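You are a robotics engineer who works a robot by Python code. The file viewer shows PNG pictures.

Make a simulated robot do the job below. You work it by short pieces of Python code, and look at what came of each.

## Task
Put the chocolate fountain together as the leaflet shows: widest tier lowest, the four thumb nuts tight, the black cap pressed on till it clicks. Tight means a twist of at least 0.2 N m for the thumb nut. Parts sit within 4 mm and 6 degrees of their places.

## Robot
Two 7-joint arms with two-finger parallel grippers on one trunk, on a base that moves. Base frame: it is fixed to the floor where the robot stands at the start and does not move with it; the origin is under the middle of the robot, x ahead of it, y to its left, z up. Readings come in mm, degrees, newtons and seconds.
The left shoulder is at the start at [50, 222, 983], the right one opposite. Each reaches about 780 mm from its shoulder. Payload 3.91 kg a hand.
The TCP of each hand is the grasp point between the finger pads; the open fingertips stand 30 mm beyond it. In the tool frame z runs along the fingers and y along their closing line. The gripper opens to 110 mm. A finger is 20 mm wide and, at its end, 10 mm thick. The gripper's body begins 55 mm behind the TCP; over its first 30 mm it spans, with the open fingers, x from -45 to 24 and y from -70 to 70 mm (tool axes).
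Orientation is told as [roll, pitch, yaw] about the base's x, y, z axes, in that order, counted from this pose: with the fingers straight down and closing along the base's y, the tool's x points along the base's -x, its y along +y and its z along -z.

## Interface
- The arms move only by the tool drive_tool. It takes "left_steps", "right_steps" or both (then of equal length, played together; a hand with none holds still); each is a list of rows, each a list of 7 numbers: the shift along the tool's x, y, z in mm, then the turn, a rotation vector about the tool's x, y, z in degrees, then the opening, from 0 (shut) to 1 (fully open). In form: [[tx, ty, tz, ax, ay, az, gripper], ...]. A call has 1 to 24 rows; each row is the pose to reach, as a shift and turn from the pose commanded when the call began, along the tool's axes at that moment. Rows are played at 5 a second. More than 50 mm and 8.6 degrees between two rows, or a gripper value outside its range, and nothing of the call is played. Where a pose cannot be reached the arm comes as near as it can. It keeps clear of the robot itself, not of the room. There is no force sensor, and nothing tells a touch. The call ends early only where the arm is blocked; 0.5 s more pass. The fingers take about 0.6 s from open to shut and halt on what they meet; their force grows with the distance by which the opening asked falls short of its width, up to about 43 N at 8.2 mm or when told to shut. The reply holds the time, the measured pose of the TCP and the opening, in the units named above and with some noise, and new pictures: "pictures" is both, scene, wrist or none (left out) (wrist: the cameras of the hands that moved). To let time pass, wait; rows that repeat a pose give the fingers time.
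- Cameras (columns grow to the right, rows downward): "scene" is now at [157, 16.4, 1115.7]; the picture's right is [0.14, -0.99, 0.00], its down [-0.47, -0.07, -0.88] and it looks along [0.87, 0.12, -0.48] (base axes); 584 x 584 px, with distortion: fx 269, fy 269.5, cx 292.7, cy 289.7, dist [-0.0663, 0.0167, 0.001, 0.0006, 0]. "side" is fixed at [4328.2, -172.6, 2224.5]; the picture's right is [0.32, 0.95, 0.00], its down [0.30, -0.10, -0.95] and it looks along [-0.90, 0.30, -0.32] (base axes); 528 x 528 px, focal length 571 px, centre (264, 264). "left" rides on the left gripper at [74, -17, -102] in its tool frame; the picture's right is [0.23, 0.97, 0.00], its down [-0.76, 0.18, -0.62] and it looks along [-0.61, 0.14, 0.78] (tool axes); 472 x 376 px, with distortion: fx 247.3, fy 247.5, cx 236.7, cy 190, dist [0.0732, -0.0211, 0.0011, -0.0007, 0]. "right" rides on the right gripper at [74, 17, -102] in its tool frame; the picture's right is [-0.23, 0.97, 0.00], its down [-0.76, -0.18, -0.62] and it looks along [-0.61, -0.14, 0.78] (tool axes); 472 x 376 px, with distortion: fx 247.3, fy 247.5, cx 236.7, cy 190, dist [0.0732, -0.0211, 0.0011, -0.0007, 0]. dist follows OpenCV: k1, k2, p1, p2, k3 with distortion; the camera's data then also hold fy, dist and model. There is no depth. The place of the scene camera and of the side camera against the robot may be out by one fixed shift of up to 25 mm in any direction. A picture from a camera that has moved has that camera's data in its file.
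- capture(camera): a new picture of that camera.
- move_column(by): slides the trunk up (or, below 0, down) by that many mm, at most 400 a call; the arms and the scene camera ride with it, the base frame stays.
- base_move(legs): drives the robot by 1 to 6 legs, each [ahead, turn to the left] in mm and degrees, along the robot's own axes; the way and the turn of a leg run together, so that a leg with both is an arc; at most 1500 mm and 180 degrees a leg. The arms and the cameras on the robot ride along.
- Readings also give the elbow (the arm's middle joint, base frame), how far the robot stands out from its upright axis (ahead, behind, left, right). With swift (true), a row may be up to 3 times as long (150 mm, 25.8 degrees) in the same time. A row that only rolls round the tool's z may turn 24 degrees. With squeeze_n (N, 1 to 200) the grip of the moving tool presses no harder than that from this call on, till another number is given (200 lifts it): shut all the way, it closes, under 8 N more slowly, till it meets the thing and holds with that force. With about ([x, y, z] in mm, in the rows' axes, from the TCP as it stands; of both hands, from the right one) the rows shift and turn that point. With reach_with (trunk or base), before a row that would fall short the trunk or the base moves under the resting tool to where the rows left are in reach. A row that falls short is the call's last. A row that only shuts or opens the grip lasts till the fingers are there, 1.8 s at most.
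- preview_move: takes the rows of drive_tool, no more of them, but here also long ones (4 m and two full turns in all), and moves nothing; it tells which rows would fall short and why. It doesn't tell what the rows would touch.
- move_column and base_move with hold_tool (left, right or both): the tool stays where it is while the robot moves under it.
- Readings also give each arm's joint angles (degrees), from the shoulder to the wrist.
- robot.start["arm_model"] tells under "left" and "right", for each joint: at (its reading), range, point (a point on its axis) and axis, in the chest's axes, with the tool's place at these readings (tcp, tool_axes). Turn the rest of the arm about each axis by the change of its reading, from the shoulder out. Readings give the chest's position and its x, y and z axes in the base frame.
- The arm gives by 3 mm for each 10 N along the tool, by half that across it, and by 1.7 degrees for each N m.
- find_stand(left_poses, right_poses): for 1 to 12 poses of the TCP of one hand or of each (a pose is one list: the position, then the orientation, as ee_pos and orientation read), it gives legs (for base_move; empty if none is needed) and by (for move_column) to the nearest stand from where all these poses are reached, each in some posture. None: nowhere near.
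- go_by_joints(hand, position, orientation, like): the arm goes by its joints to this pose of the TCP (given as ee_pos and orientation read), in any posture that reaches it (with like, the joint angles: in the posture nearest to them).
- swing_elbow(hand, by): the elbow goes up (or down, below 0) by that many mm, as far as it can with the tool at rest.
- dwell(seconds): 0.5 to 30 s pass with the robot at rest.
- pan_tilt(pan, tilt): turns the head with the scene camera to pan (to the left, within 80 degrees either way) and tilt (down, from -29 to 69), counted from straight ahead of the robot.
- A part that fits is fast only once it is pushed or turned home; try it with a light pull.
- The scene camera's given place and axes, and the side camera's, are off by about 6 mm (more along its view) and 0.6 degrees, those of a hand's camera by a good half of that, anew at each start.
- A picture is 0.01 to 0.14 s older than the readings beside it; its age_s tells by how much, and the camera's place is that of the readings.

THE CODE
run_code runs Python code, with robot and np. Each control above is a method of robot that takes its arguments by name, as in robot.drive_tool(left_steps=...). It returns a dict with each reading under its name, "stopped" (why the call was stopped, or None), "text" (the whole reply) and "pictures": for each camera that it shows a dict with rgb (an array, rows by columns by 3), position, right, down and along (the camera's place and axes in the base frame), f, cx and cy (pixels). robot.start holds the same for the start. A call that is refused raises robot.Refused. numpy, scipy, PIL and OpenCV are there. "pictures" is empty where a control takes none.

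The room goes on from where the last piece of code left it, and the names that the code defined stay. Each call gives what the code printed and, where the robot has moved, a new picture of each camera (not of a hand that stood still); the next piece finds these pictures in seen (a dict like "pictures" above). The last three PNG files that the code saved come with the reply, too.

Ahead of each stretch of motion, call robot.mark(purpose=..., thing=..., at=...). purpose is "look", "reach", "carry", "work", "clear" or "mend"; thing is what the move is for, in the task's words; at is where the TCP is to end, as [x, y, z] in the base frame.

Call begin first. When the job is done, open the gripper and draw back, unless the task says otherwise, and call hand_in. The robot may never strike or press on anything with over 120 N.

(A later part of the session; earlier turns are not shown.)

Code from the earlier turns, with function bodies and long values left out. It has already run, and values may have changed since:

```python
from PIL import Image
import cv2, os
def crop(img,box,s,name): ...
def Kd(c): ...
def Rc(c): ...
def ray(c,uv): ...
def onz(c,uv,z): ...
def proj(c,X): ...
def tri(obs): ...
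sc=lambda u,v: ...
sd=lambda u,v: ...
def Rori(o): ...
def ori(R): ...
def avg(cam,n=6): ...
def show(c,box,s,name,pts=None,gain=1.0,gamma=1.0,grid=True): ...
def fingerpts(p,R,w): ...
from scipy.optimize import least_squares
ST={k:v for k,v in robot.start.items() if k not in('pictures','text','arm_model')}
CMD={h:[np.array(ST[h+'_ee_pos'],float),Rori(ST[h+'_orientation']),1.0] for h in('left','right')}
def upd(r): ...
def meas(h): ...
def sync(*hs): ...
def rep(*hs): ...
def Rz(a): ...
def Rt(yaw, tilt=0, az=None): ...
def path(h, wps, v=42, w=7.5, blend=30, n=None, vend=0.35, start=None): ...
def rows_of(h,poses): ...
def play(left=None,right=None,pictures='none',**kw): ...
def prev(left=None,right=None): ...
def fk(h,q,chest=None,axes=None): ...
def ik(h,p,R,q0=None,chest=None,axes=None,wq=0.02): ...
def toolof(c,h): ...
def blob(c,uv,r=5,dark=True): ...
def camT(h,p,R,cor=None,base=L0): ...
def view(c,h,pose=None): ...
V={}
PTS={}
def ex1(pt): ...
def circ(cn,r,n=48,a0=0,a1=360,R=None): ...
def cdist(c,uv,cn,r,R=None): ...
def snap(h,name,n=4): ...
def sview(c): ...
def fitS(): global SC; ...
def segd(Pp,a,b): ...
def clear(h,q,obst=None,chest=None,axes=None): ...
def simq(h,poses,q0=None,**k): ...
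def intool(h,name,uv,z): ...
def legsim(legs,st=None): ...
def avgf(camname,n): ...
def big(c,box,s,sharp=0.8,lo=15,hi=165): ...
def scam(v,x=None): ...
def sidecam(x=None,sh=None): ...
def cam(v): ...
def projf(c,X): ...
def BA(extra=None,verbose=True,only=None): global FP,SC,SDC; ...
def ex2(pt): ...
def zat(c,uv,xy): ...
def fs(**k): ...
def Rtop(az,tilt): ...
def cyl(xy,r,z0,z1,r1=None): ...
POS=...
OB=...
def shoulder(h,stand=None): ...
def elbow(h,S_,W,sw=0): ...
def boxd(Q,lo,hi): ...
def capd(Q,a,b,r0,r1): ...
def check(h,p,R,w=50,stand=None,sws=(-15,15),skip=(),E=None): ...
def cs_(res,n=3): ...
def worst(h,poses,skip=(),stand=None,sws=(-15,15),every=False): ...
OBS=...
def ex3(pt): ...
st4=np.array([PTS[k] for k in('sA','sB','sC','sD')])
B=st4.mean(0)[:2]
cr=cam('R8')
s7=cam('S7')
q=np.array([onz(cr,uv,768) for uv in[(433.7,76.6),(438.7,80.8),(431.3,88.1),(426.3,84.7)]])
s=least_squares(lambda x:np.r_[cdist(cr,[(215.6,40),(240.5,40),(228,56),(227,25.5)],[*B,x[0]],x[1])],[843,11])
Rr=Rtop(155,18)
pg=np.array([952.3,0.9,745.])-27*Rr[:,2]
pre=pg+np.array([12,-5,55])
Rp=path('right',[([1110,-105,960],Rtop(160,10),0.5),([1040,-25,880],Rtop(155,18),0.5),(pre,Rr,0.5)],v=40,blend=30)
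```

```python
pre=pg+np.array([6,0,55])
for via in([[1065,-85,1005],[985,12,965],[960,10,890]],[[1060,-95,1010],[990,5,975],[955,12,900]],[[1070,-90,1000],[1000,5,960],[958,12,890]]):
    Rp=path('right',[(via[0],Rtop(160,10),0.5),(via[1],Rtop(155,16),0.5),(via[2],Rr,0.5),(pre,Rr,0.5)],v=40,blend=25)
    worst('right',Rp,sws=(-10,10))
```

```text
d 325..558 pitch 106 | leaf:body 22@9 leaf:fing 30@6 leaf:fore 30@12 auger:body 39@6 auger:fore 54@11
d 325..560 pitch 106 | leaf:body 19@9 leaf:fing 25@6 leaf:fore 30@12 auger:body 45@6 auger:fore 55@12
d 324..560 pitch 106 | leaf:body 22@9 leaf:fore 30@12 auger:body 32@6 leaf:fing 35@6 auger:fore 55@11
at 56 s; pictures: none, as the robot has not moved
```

```python
via=[[1065,-85,1005],[988,18,965],[962,20,890]]
Rp=path('right',[(via[0],Rtop(160,10),0.5),(via[1],Rtop(155,16),0.5),(via[2],Rr,0.5),(pre,Rr,0.5)],v=38,blend=25)
worst('right',Rp,sws=(-10,10));r=prev(right=Rp)
robot.mark(purpose='reach',thing='red ring',at=[float(x) for x in pg.round(0)])
if 'every row' in r['text']:
    r=play(right=Rp);rep('right')
    c=snap('right','R9',8)
    print(cs_(check('right',*meas('right'),55,E=ST['right_elbow']),5))
    show(c,(150,30,330,190),6,'a.png',proj(c,[[952.3,0.9,747.3]]),gamma=.7)
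```

```text
d 324..563 pitch 106 | leaf:body 30@10 leaf:fore 30@13 leaf:fing 34@6 auger:body 36@6 auger:fore 53@12
PREVIEW every row is in reach
right pos [967.0, -2.4, 825.6] ori [-0.1, 17.9, -25.2] w 54.4 | cmd [965.86  -2.63 825.68] [  0.  18. -25.] 
    q [75.4, 19.7, -81.1, 46.3, -99.3, 65.6, -10.6] elb [1242.2, -206.8, 1039.4]
t 59.1 base [1134.7, -638.4, 119.0] chest [1133.9, -640.2, 1113.8] out [703.0, 293.0, 563.0, 369.0]
R9 [965.89  -2.   825.14] [ -0.05  17.91 -25.2 ] cam-only [964.78  -1.6  824.68]
d553 pitch66 leaf:wrist 31 auger:fore 54 bowl:body 61 cap:fing 71 tierA:fing 81
at 59 s; pictures: scene, right, side, a.png
```

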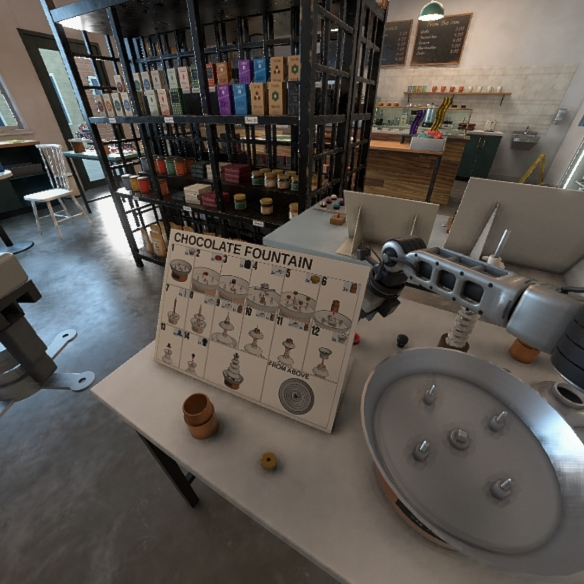

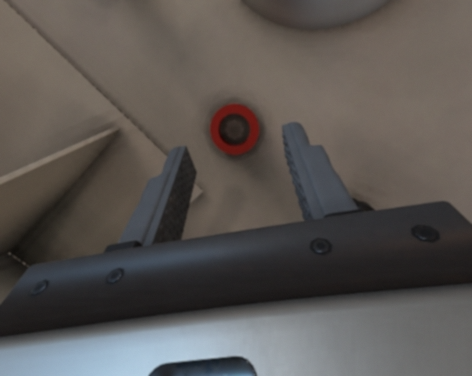

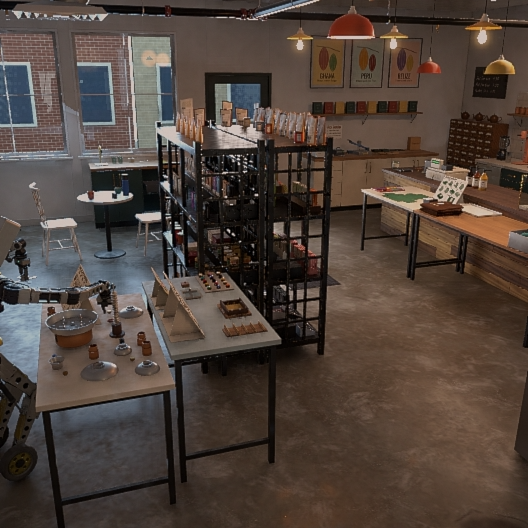

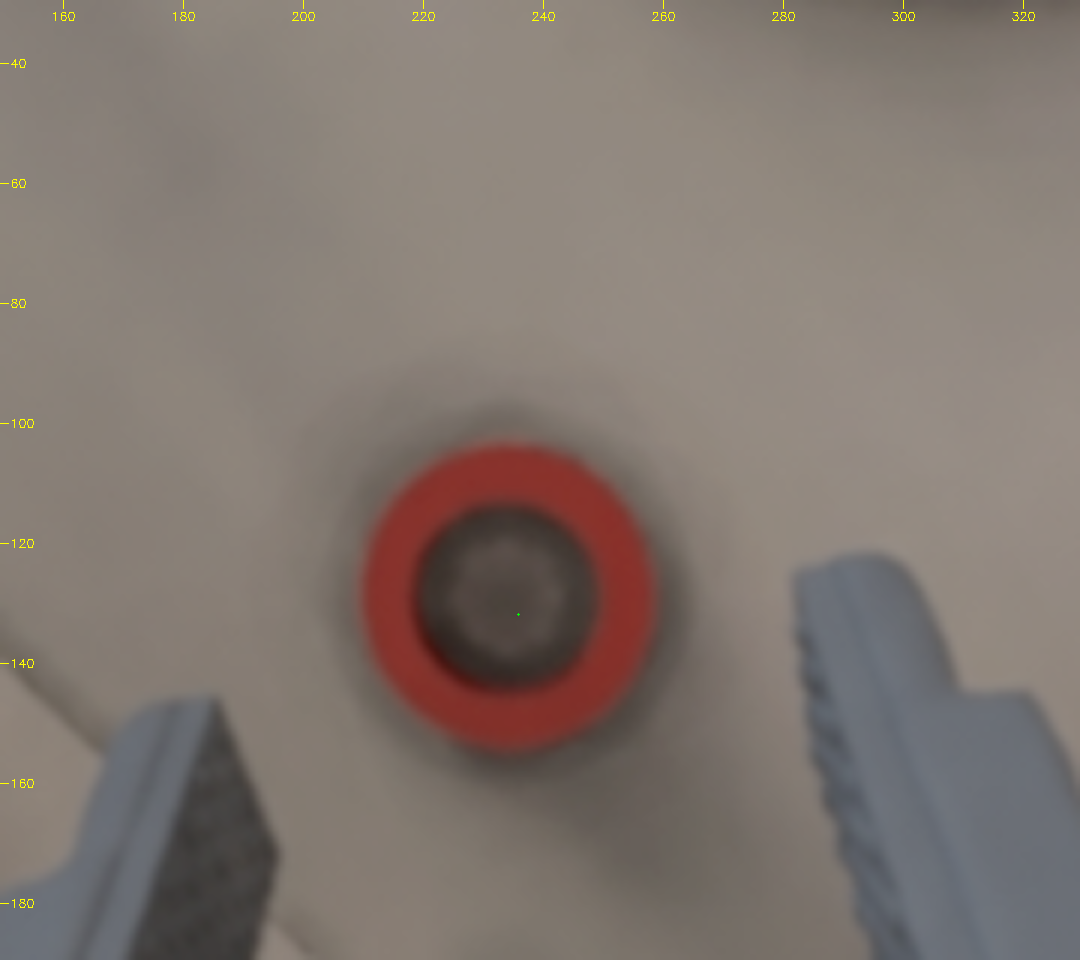

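```python
from scipy.ndimage import map_coordinates,gaussian_filter1d
def chan(c,kind):
    im=c['rgb'].astype(float)
    if kind=='red': return im[...,0]-(im[...,1]+im[...,2])/2
    if kind=='warm': return (im[...,0]-im[...,2])/(im.sum(2)+20)*300
    if kind=='blue': return im[...,2]-im[...,0]
    return im.mean(2)
def edges(c,cn,r,sign=0,kind='grey',arcs=((0,360),),span=3,R=None,step=8,minmag=1.0):
    g=chan(c,kind);out=[];ts=np.arange(-span-1,span+1.01,.25)
    for a0,a1 in arcs:
        n=max(2,int((a1-a0)/step));q=projf(c,circ(cn,r,n,a0,a1,R));q2=projf(c,circ(cn,r,n,a0+.5,a1+.5,R));ct=projf(c,np.array(cn,float))[0]
        for p,p2 in zip(q,q2):
            t=(p2-p)/np.linalg.norm(p2-p);nn=np.array([t[1],-t[0]]);nn*=np.sign(nn@(p-ct))
            if not(4<p[0]<g.shape[1]-5 and 4<p[1]<g.shape[0]-5): continue
            pr=np.mean([map_coordinates(g,[p[1]+ts*nn[1]+k*t[1],p[0]+ts*nn[0]+k*t[0]],order=3 if False else 1) for k in(-1,0,1)],0)
            d=gaussian_filter1d(pr,2.2,order=1,mode='nearest')*4;d=abs(d) if sign==0 else d*sign
            i=4+np.argmax(d[4:-4])
            if d[i]<minmag or i in(4,len(d)-5): continue
            o=0.5*(d[i-1]-d[i+1])/(d[i-1]-2*d[i]+d[i+1]);out.append(p+(ts[i]+.25*o)*nn)
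    return np.array(out)
def onplane(c,uvs,cn,R=None):
    nrm=np.array([0,0,1.]) if R is None else R[:,2];K,d=Kd(c)
    p=cv2.undistortPointsIter(np.array(uvs,float)[:,None],K,d,None,None,(cv2.TERM_CRITERIA_COUNT|cv2.TERM_CRITERIA_EPS,30,1e-9))[:,0]
    v=np.c_[p,np.ones(len(p))]@Rc(c).T;o=np.array(c['position']);return o+v*(((np.array(cn)-o)@nrm)/(v@nrm))[:,None]
def fitc(c,cn,r,free='xyr',it=3,quiet=False,**k):
    cn=np.array(cn,float);R=k.get('R');Rr_=np.eye(3) if R is None else R
    for _ in range(it):
        E=edges(c,cn,r,**k)
        def un(x):
            d=dict(zip(free,x));return cn+Rr_@[d.get('x',0),d.get('y',0),d.get('z',0)],r+d.get('r',0)
        def f(x):
            c_,r_=un(x);return np.linalg.norm(onplane(c,E,c_,R)-c_,axis=1)-r_
        s=least_squares(f,np.zeros(len(free)),loss='soft_l1',f_scale=.2);cn,r=un(s.x)
    if not quiet: print('circle',cn,'r %.2f n %d rms %.2f'%(r,len(E),np.sqrt(np.mean(s.fun**2))))
    return cn,r,E
c=cam('R9')
cn,ro,E=fitc(c,[951,-0.5,747.5],19.5,kind='red',sign=-1);cn2,ri,E2=fitc(c,cn,12.5,kind='red',sign=1)
s4=cam('S4');s3=cam('S3')
a=show(s4,(288,268,312,288),30,None,np.r_[proj(s4,circ(cn,ro)),proj(s4,circ([*cn[:2],741],ro))],gamma=.8,grid=False)
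b=show(s3,(288,232,312,252),30,None,np.r_[proj(s3,circ(cn,ro)),proj(s3,circ([*cn[:2],741],ro))],gamma=.8,grid=False)
Image.fromarray(np.hstack([a,b])).save('a.png')
```

```text
circle [950.2    0.73 747.5 ] r 19.01 n 45 rms 0.07
circle [949.96   0.93 747.5 ] r 11.96 n 45 rms 0.10
at 59 s; pictures: a.png
```

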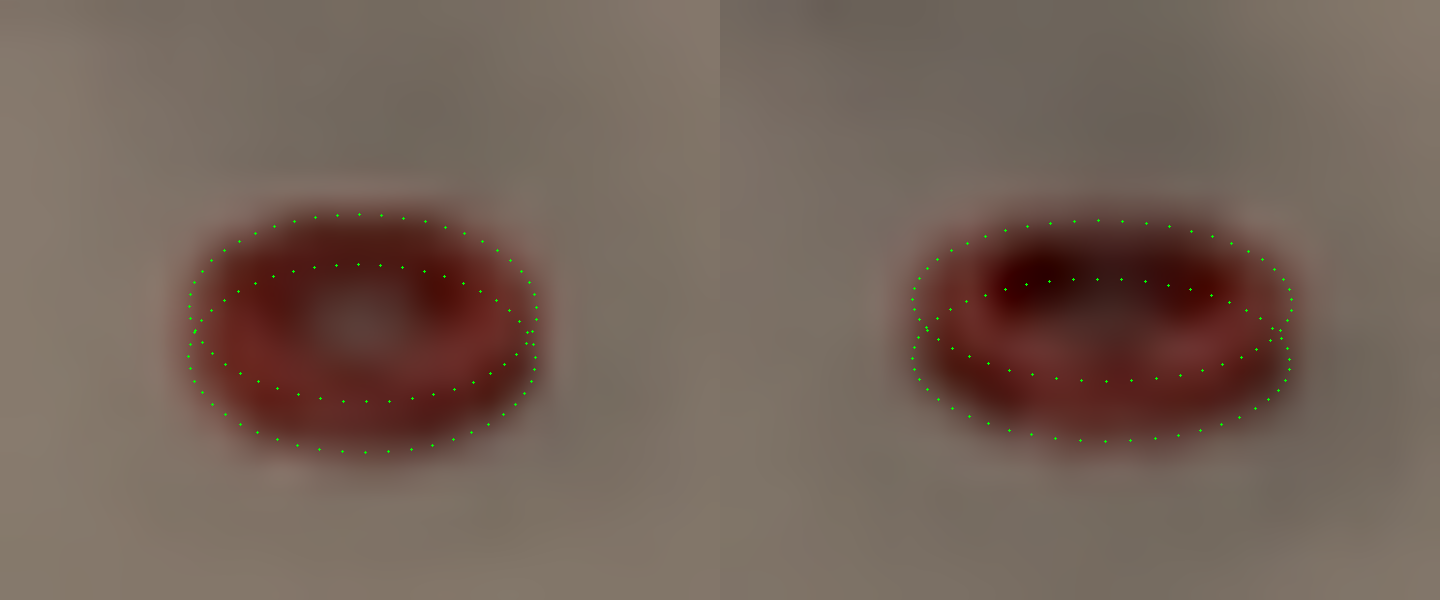

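```python
def resync(h,name): CMD[h][0]=V[name]['p'].copy();CMD[h][1]=V[name]['R'].copy()
def dirv(a): return np.array([np.cos(np.radians(a)),np.sin(np.radians(a)),0])
ringp=np.array([950.1,0.8,747.5])
tip=np.array([*ringp[:2],746.0])+2.5*dirv(155);pg=tip-30*Rr[:,2];print(pg)
resync('right','R9')
r=play(right=path('right',[(pg,Rr,0.46)],v=28));rep('right')
c=snap('right','R10',6)
cn,ro,E=fitc(c,ringp,19,kind='red',sign=-1,free='xyz',arcs=((-80,30),(110,220)),span=4)
print('tip',V['R10']['p']+30*V['R10']['R'][:,2],'wanted',tip)
show(c,(170,90,310,210),6,'a.png',E,gamma=.7)
```

```text
[956.24  -2.06 774.53]
right pos [956.4, -2.6, 775.6] ori [-0.1, 17.9, -25.2] w 51.6 | cmd [956.24  -2.06 774.53] [  0.  18. -25.] 
    q [71.3, 13.4, -81.1, 34.8, -98.9, 60.4, -16.4] elb [1213.4, -222.0, 1022.9]
t 60.1 base [1134.7, -638.4, 119.0] chest [1133.8, -640.1, 1113.8] out [707.0, 293.0, 563.0, 335.0]
R10 [956.01  -2.6  775.07] [ -0.13  17.9  -25.11] cam-only [955.62  -2.6  774.54]
circle [949.15   1.11 749.93] r 19.00 n 26 rms 0.15
tip [947.64   1.25 746.52] wanted [947.83   1.86 746.  ]
at 60 s; pictures: scene, right, side, a.png
```

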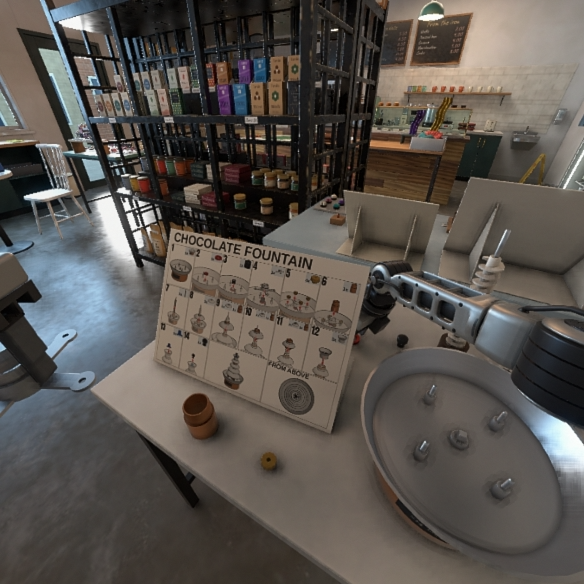

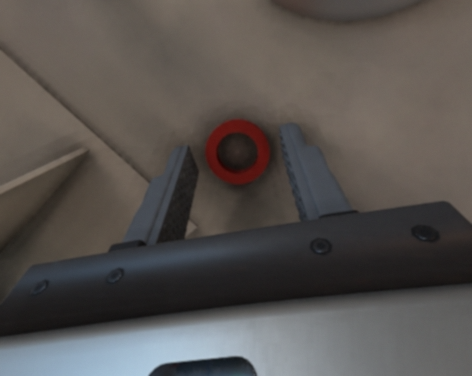

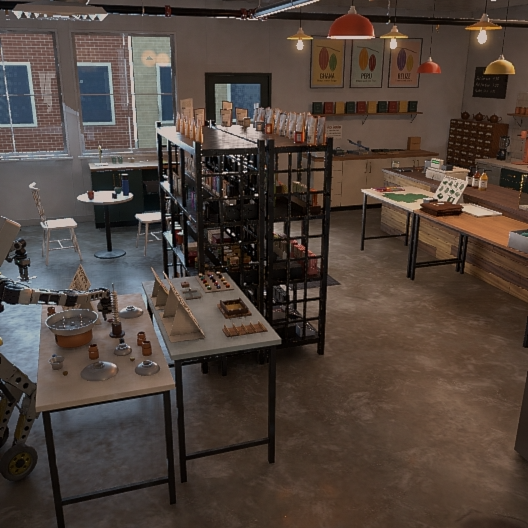

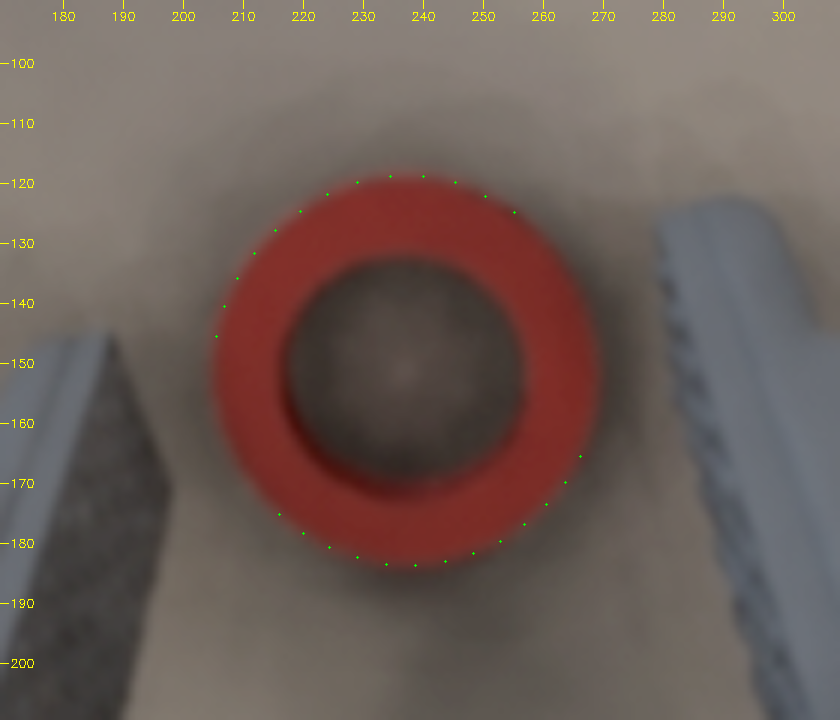

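```python
p=CMD['right'][0]+[0,0,-1.6];R=CMD['right'][1]
r=play(right=[(p,R,0.42),(p,R,0.40),(p,R,0.0)],squeeze_n=25);rep('right')
c=snap('right','R11',6)
cn,ro,E=fitc(c,[949.5,1,749],19.2,kind='red',sign=-1,free='xy',arcs=((-70,20),(110,200)),span=4)
v=V['R11'];print('ring in tool',v['R'].T@(cn-v['p']),'tip',v['p']+30*v['R'][:,2])
show(c,(170,90,310,210),6,'a.png',E,gamma=.7)
```

```text
right pos [956.5, -2.3, 775.3] ori [-0.1, 17.7, -24.8] w 36.7 | cmd [956.24  -2.06 772.93] [  0.  18. -25.] 
    q [71.3, 13.2, -81.0, 34.3, -98.7, 60.4, -17.1] elb [1210.3, -224.2, 1019.6]
t 61.4 base [1134.7, -638.4, 119.0] chest [1133.9, -640.1, 1113.8] out [707.0, 293.0, 563.0, 333.0]
R11 [956.09  -2.41 774.48] [ -0.1   17.77 -24.79] cam-only [955.69  -2.51 773.66]
circle [949.49   1.01 749.  ] r 19.20 n 22 rms 0.17
ring in tool [-0.71  0.38 26.53] tip [947.76   1.39 745.91]
at 61 s; pictures: scene, right, side, a.png
```

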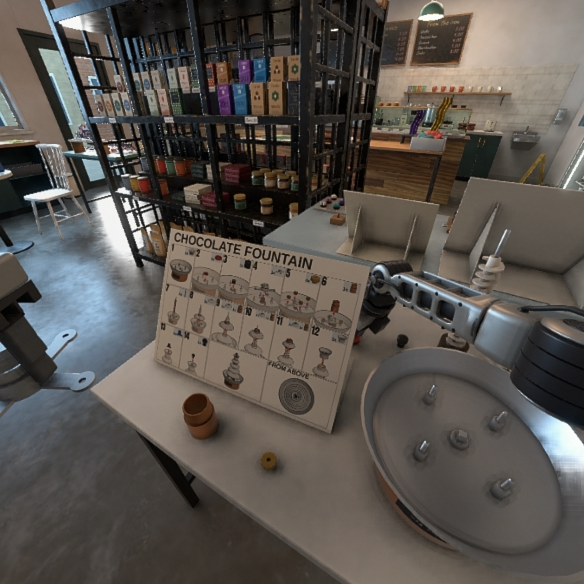

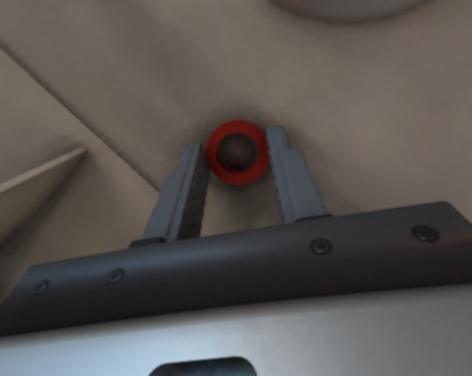

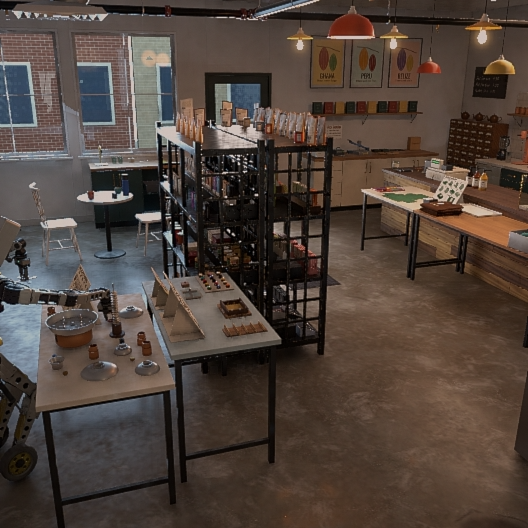

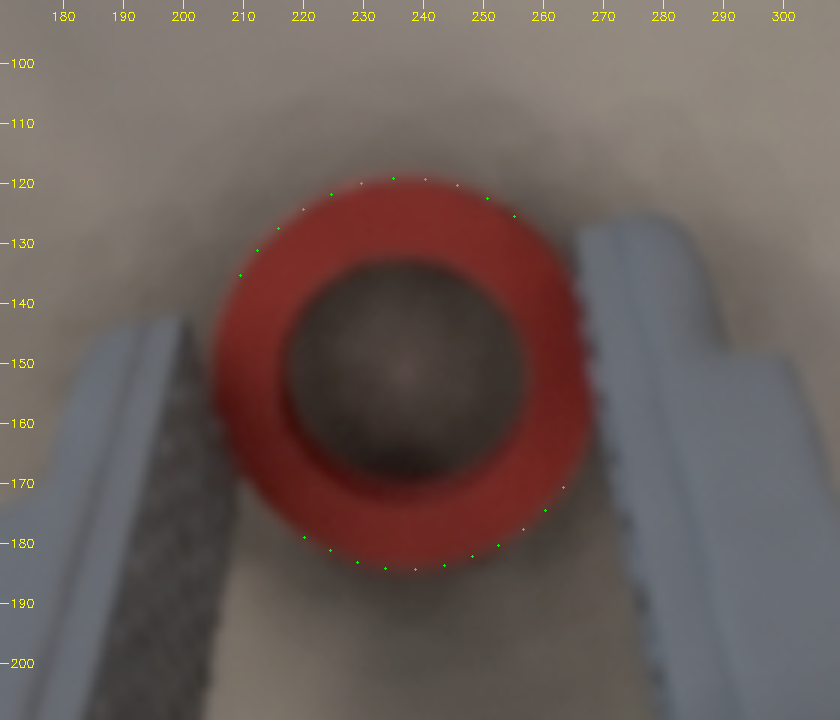

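```python
v=V['R11'];ring_t=v['R'].T@(cn-v['p']);Rh=v['R'].copy()
resync('right','R11');CMD['right'][2]=0
tgt=np.array([*B,878.])-Rh@ring_t
Rp=path('right',[(pre,Rh,0),([962,20,890],Rh,0),([988,18,965],Rh,0),([1060,-85,1010],Rh,0),([1150,-190,975],Rh,0),(tgt+[0,0,25],Rh,0),(tgt,Rh,0)],v=40,blend=25)
worst('right',Rp,sws=(-10,10));r=prev(right=Rp)
robot.mark(purpose='carry',thing='red ring',at=[float(x) for x in (tgt-[0,0,30]).round(0)])
if 'every row' in r['text']:
    r=play(right=Rp);rep('right')
    c=snap('right','R12',10);v=V['R12']
    cn,ro,E=fitc(c,v['p']+v['R']@ring_t,19.2,kind='red',sign=-1,free='xy',arcs=((-70,20),(110,200)),span=4)
    print('ring in tool',v['R'].T@(cn-v['p']))
    show(c,(190,105,285,200),10,'a.png',np.r_[proj(c,circ([*B,848],12)),proj(c,[[B[0]+a*4.7,B[1]+b*4.7,859] for a in(-1,1) for b in(-1,1)])],gamma=.7)
    show(c,(60,0,420,260),3,'b.png',proj(c,st4),gamma=.7)
```

```text
d 256..563 pitch 86 | leaf:fore 29@0 leaf:body 30@3 bowl:fing 35@15 studs:fing 35@15 auger:body 36@7
PREVIEW every row is in reach
right pos [1179.1, -221.1, 899.2] ori [-0.2, 17.7, -24.7] w 36.5 | cmd [1175.83 -221.57  903.48] [ -0.1   17.77 -24.79] 
    q [71.8, 78.0, -78.6, 136.0, -103.8, 71.6, 22.5] elb [1516.8, -280.4, 1093.1]
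t 65.0 base [1134.7, -638.4, 119.0] chest [1133.9, -640.1, 1113.8] out [408.0, 293.0, 563.0, 572.0]
R12 [1178.54 -221.68  899.03] [ -0.19  17.79 -24.65] cam-only [1177.98 -222.25  898.87]
circle [1171.74 -218.12  873.56] r 19.20 n 22 rms 0.19
ring in tool [-0.49  0.48 26.6 ]
at 65 s; pictures: scene, right, side, a.png, b.png
```

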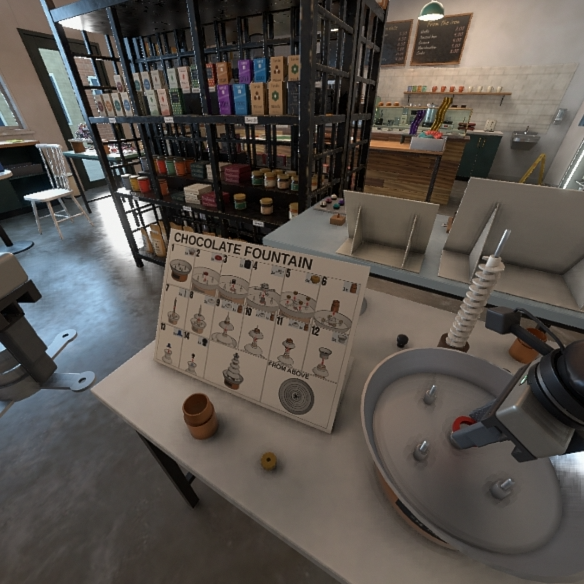

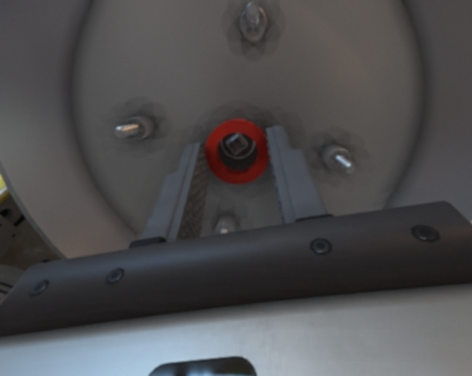

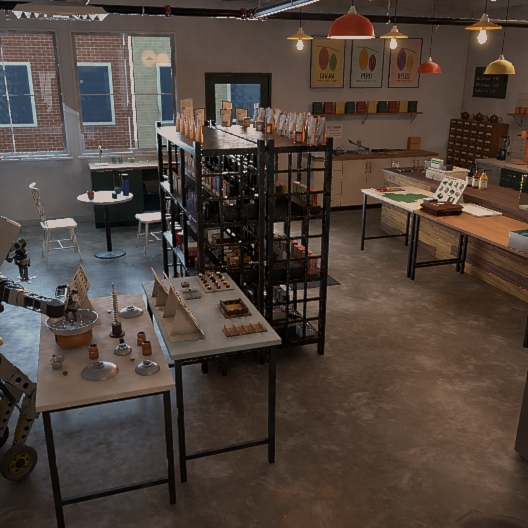

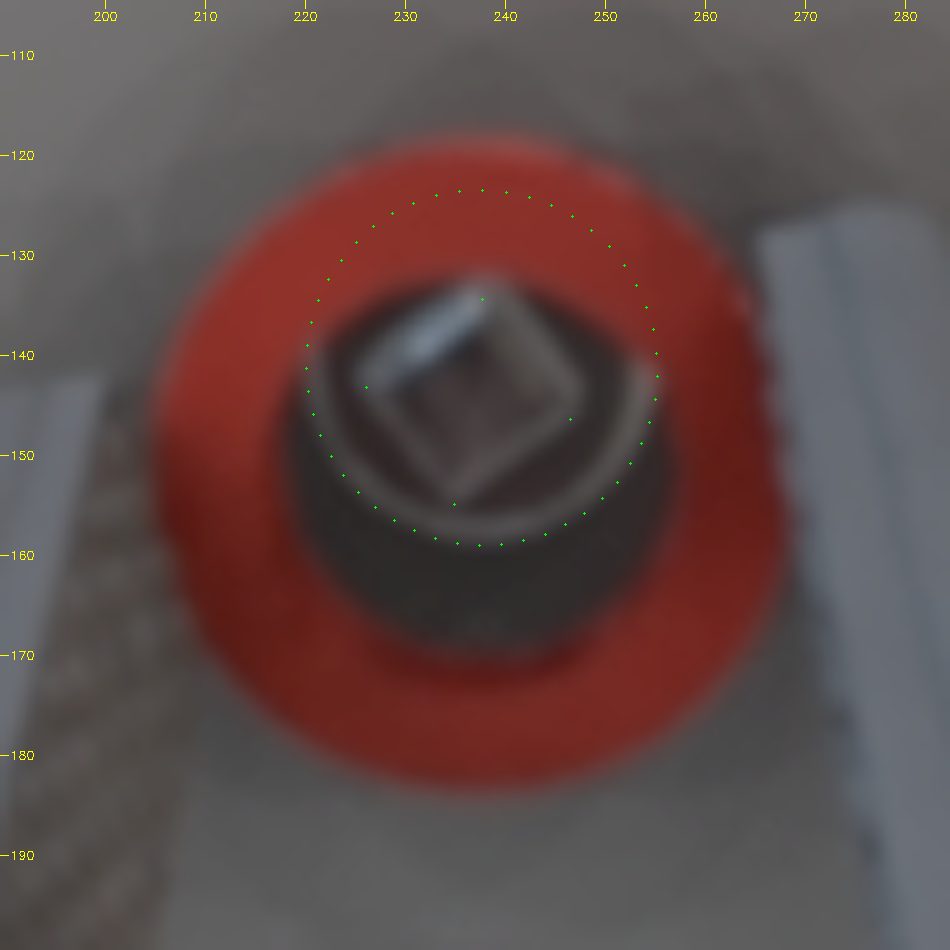

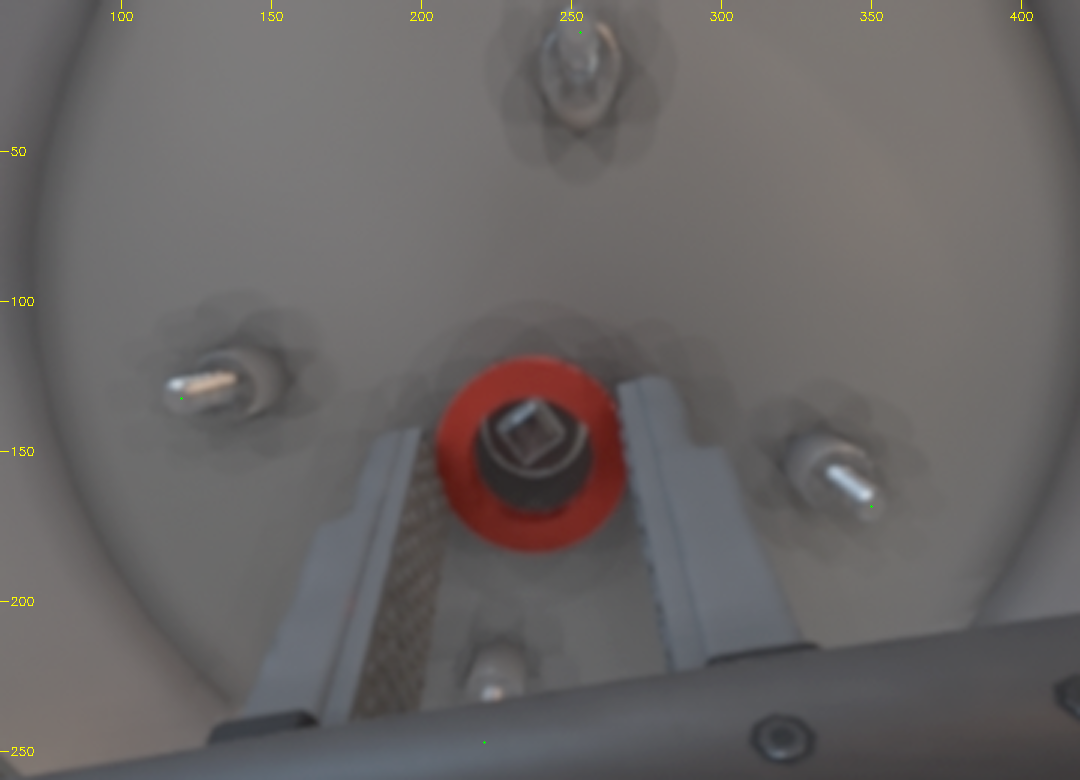

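```python
c=cam('R12');v=V['R12']
cb,rb,E=fitc(c,[*B,848],12,sign=-1,free='xy',arcs=((-100,50),),span=2)
sh=onz(c,(237,143.6),859.2);print(sh)
ring_t=v['R'].T@(cn-v['p'])
tg=np.array([(cb[0]+sh[0])/2,(cb[1]+sh[1])/2,859.5]);d=tg-cn;print(d)
p0=CMD['right'][0].copy();R=CMD['right'][1]
r=play(right=[(p0+[d[0],d[1],-4],R,0),(p0+[d[0],d[1],-10],R,0),(p0+d,R,0)]);rep('right')
c=snap('right','R13',10);v=V['R13']
cn,ro,E=fitc(c,v['p']+v['R']@ring_t,19.2,kind='red',sign=-1,free='xy',arcs=((-70,20),(110,200)),span=4)
cb,rb,E=fitc(c,[*B,848],12,sign=-1,free='xy',arcs=((-100,50),),span=2)
show(c,(190,105,285,200),10,'a.png',np.r_[proj(c,circ([*B,848],12)),proj(c,[[B[0]+a*4.7,B[1]+b*4.7,859] for a in(-1,1) for b in(-1,1)])],gamma=.7)
```

```text
circle [1169.04 -218.16  848.  ] r 12.00 n 18 rms 0.08
[1168.85 -217.29  859.2 ]
[ -2.8    0.4  -14.06]
right pos [1174.4, -220.9, 887.4] ori [-0.1, 17.8, -24.9] w 36.5 | cmd [1173.03 -221.17  889.42] [ -0.1   17.77 -24.79] 
    q [72.4, 76.7, -82.6, 135.1, -106.7, 69.5, 23.7] elb [1511.2, -277.7, 1091.8]
t 66.0 base [1134.7, -638.4, 119.0] chest [1133.7, -641.4, 1116.0] out [410.0, 293.0, 563.0, 569.0]
R13 [1174.14 -220.58  887.12] [ -0.14  17.85 -24.8 ] cam-only [1173.87 -220.25  886.84]
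circle [1167.38 -217.05  861.65] r 19.20 n 22 rms 0.17
circle [1169.33 -218.05  848.  ] r 12.00 n 18 rms 0.20
at 66 s; pictures: scene, right, side, a.png
```

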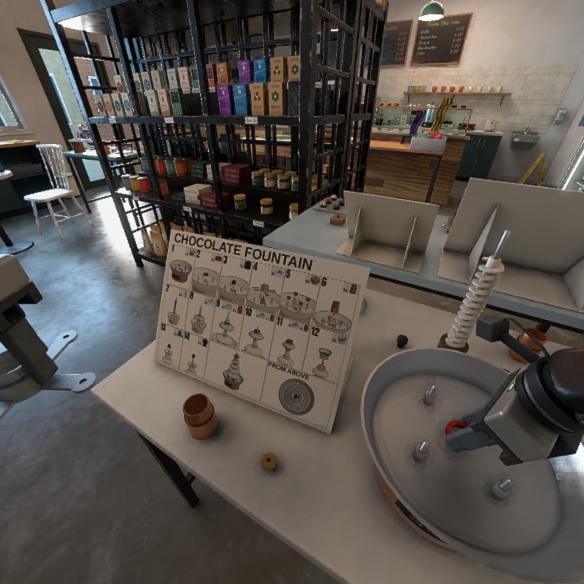

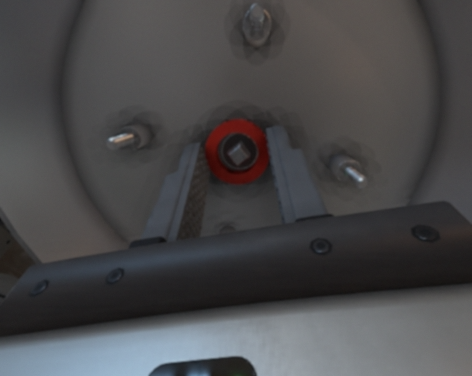

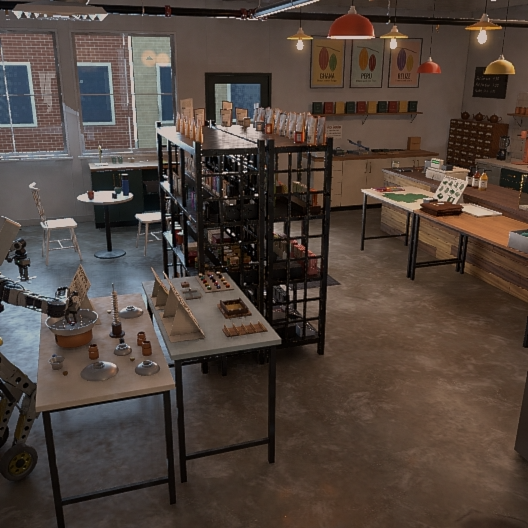

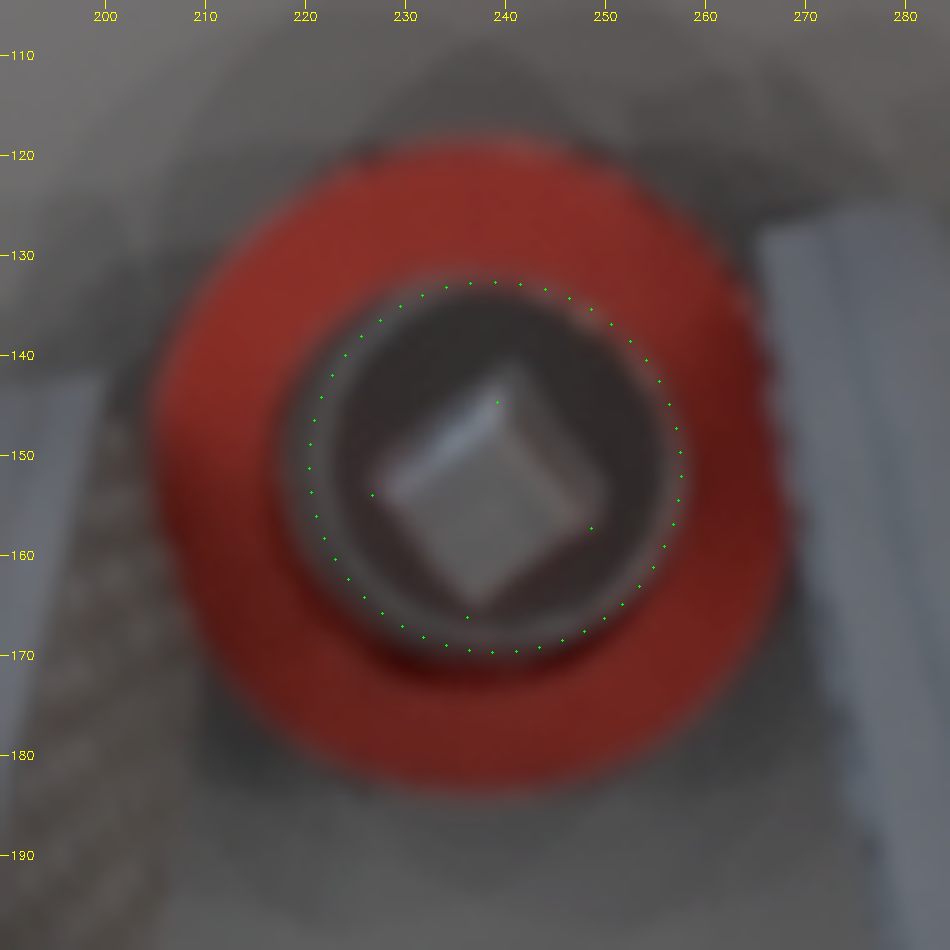

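```python
def nudge(h,d,n=2,g=None,**kw):
    p0,R,g0=CMD[h];g=g0 if g is None else g
    return play(**{h:[(p0+np.array(d,float)*(i+1)/n,R,g) for i in range(n)]},**kw)
nudge('right',[1.3,-0.6,-4.5]);rep('right')
c=snap('right','R14',10);v=V['R14']
cn,ro,E=fitc(c,v['p']+v['R']@ring_t,19.2,kind='red',sign=-1,free='xy',arcs=((-70,20),(110,200)),span=4)
show(c,(190,105,285,200),10,'a.png',np.r_[proj(c,circ([*B,848],12)),proj(c,[[B[0]+a*4.7,B[1]+b*4.7,859] for a in(-1,1) for b in(-1,1)])],gamma=.7)
```

```text
right pos [1174.2, -223.3, 882.3] ori [-0.1, 17.8, -24.9] w 36.5 | cmd [1174.33 -221.77  884.92] [ -0.1   17.77 -24.79] 
    q [71.7, 76.7, -83.0, 135.1, -107.7, 68.9, 23.9] elb [1513.9, -277.2, 1090.6]
t 66.7 base [1134.7, -638.4, 119.0] chest [1133.7, -641.4, 1116.0] out [410.0, 293.0, 563.0, 569.0]
R14 [1173.9  -223.13  882.16] [ -0.08  17.84 -24.78] cam-only [1173.6  -222.95  882.02]
circle [1167.17 -219.58  856.69] r 19.20 n 22 rms 0.15
at 67 s; pictures: scene, right, side, a.png
```

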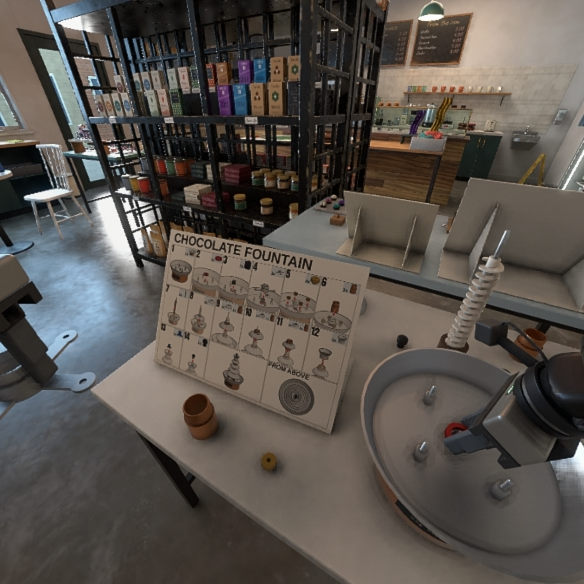

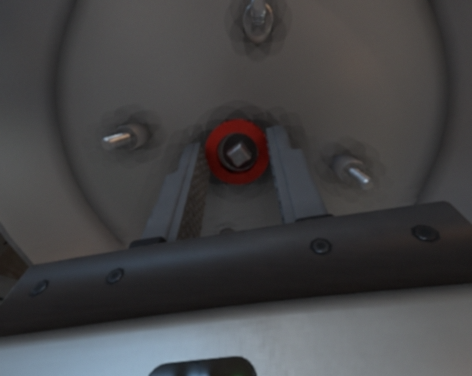

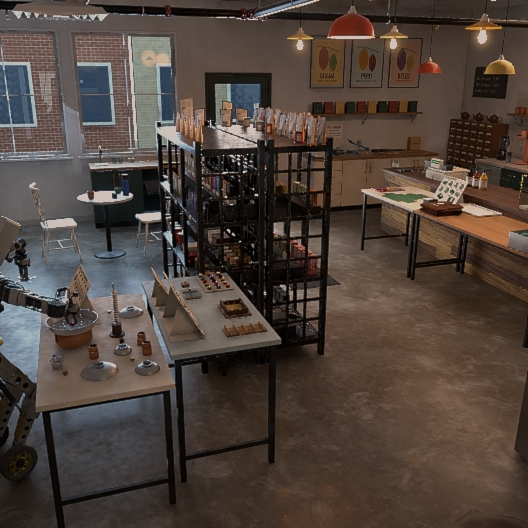

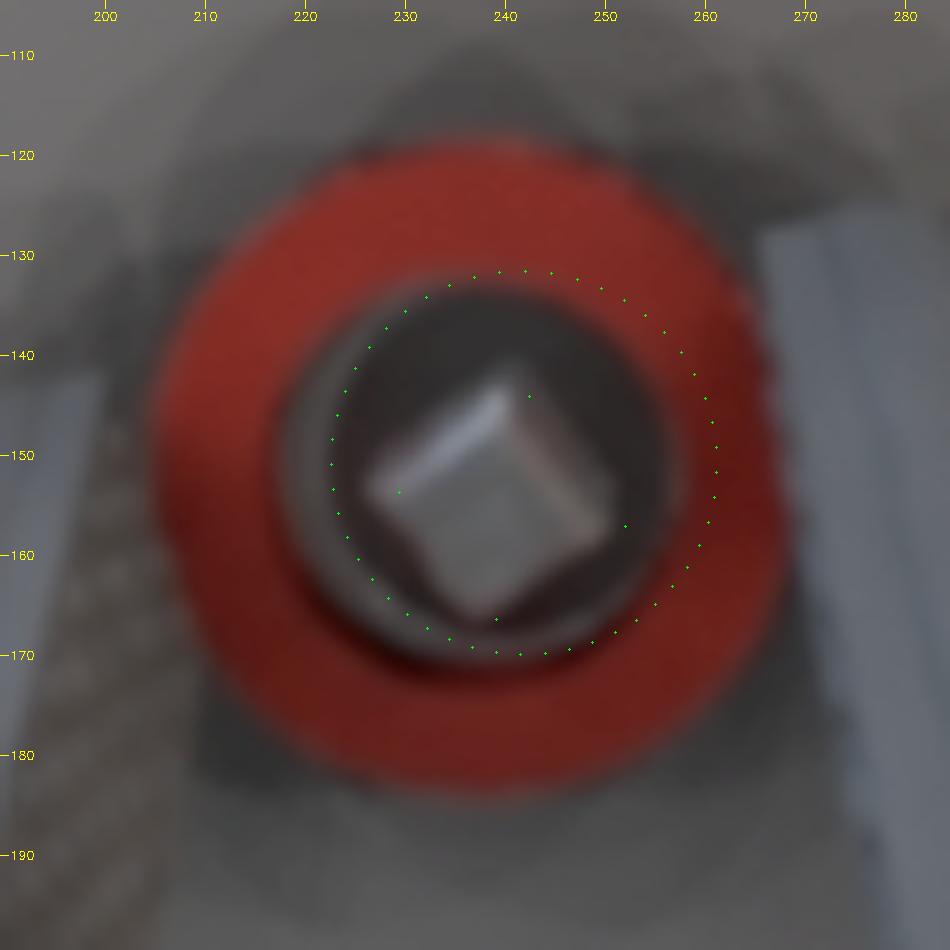

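```python
p0=CMD['right'][0].copy();R=CMD['right'][1]
r=play(right=[(p0+[1.6,0,-0.5],R,0),(p0+[1.6,0,-2],R,0),(p0+[1.6,0,-4],R,0),(p0+[1.6,0,-6],R,0)]);rep('right')
c=snap('right','R15',10);v=V['R15']
cn,ro,E=fitc(c,v['p']+v['R']@ring_t,19.2,kind='red',sign=-1,free='xy',arcs=((-70,20),(110,200)),span=4);print(v['R'].T@(cn-v['p']))
show(c,(190,105,285,200),10,'a.png',np.r_[proj(c,circ([*B,848],12)),proj(c,[[B[0]+a*4.7,B[1]+b*4.7,859] for a in(-1,1) for b in(-1,1)])],gamma=.7)
```

```text
right pos [1176.7, -221.9, 877.1] ori [-0.2, 17.7, -24.6] w 36.5 | cmd [1175.93 -221.77  878.92] [ -0.1   17.77 -24.79] 
    q [70.8, 76.9, -83.4, 135.0, -108.6, 68.0, 23.7] elb [1515.0, -279.3, 1088.1]
t 67.8 base [1134.7, -638.4, 119.0] chest [1133.6, -641.3, 1116.0] out [409.0, 293.0, 563.0, 569.0]
R15 [1176.32 -221.98  876.31] [ -0.21  17.76 -24.62] cam-only [1175.94 -222.07  875.51]
circle [1169.2  -218.1   850.82] r 19.20 n 22 rms 0.23
[-0.07  0.67 26.73]
at 68 s; pictures: scene, right, side, a.png
```

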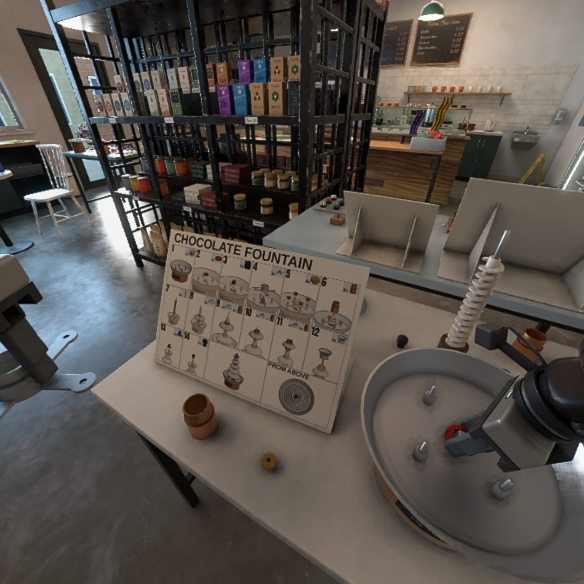

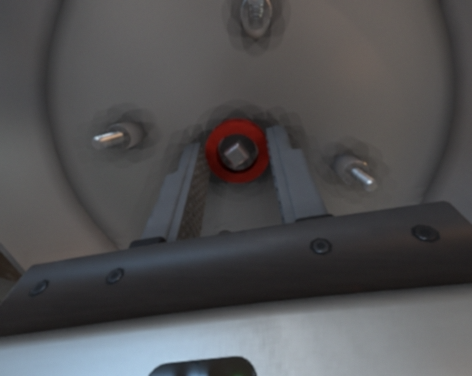

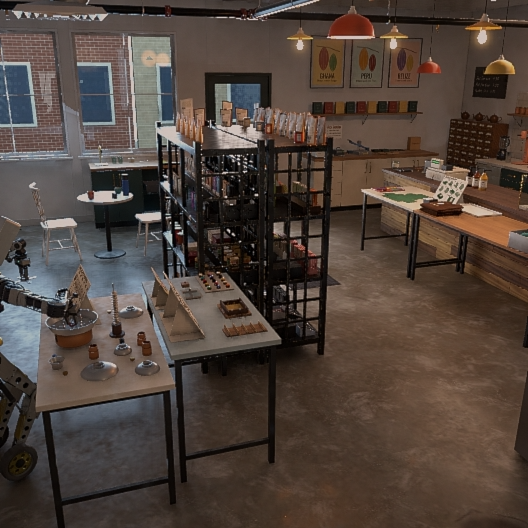

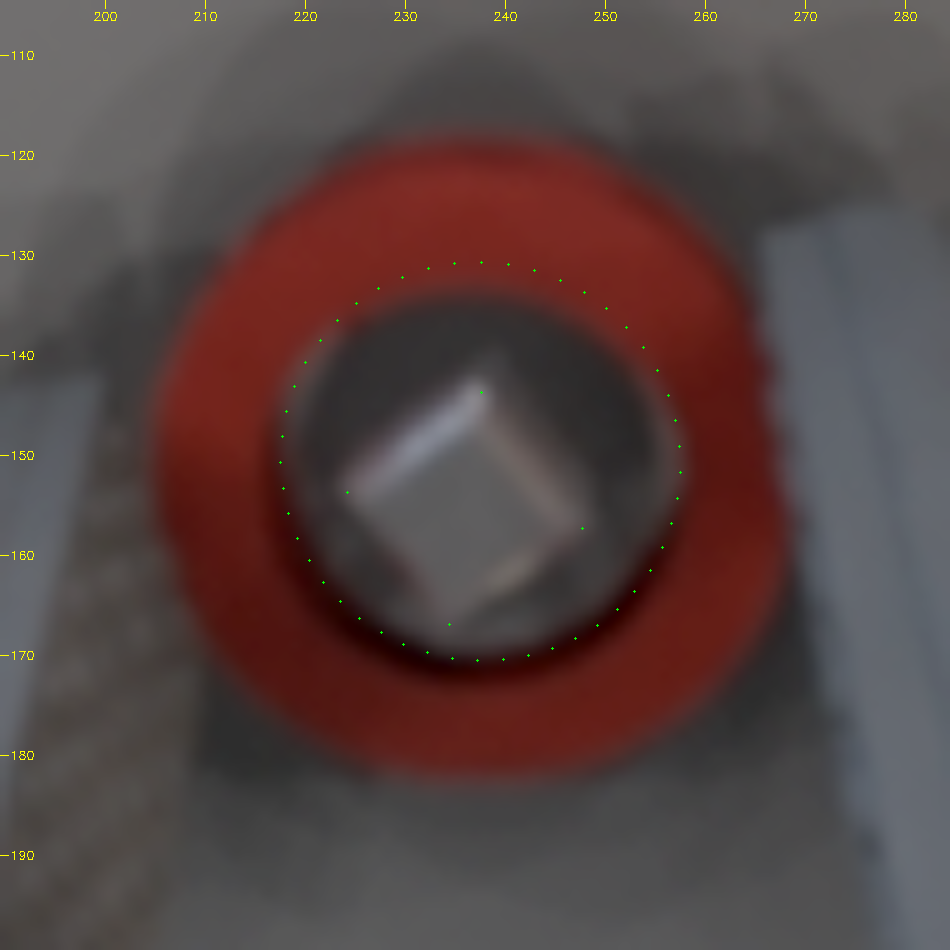

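```python
p0=CMD['right'][0].copy();R=CMD['right'][1];robot.mark(purpose='work',thing='red ring',at=[1176,-222,873])
d=0.8*dirv(155)
r=play(right=[(p0+d,R,0),(p0+d+[0,0,-1.5],R,0),(p0+d+[0,0,-3.5],R,0)]);rep('right')
c=snap('right','R16',10);v=V['R16']
cn,ro,E=fitc(c,v['p']+v['R']@ring_t,19.2,kind='red',sign=-1,free='xy',arcs=((-70,20),(110,200)),span=4);print(v['R'].T@(cn-v['p']))
show(c,(190,105,285,200),8,'a.png',np.r_[proj(c,circ([*B,848],12)),proj(c,[[B[0]+a*4.7,B[1]+b*4.7,859] for a in(-1,1) for b in(-1,1)])],gamma=.7)
def scene(n=10):
    return scam(sview(avgf('scene',n)))
s=scene();show(s,(430,405,500,465),12,'b.png',np.r_[proj(s,circ([*B,841],19.2)),proj(s,circ([*B,848],19.2))],gamma=.7)
```

```text
right pos [1175.5, -222.5, 874.6] ori [-0.1, 17.8, -24.6] w 36.5 | cmd [1175.2  -221.43  875.42] [ -0.1   17.77 -24.79] 
    q [70.5, 76.7, -83.6, 134.7, -109.2, 67.7, 23.8] elb [1513.9, -276.9, 1085.1]
t 68.7 base [1134.7, -638.4, 119.0] chest [1133.6, -641.5, 1116.0] out [409.0, 293.0, 563.0, 569.0]
R16 [1175.4  -221.45  874.51] [ -0.08  17.84 -24.65] cam-only [1175.3  -220.39  874.43]
circle [1168.56 -218.02  849.04] r 19.20 n 22 rms 0.12
[-0.52  0.3  26.59]
at 69 s; pictures: scene, side, a.png, b.png
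```

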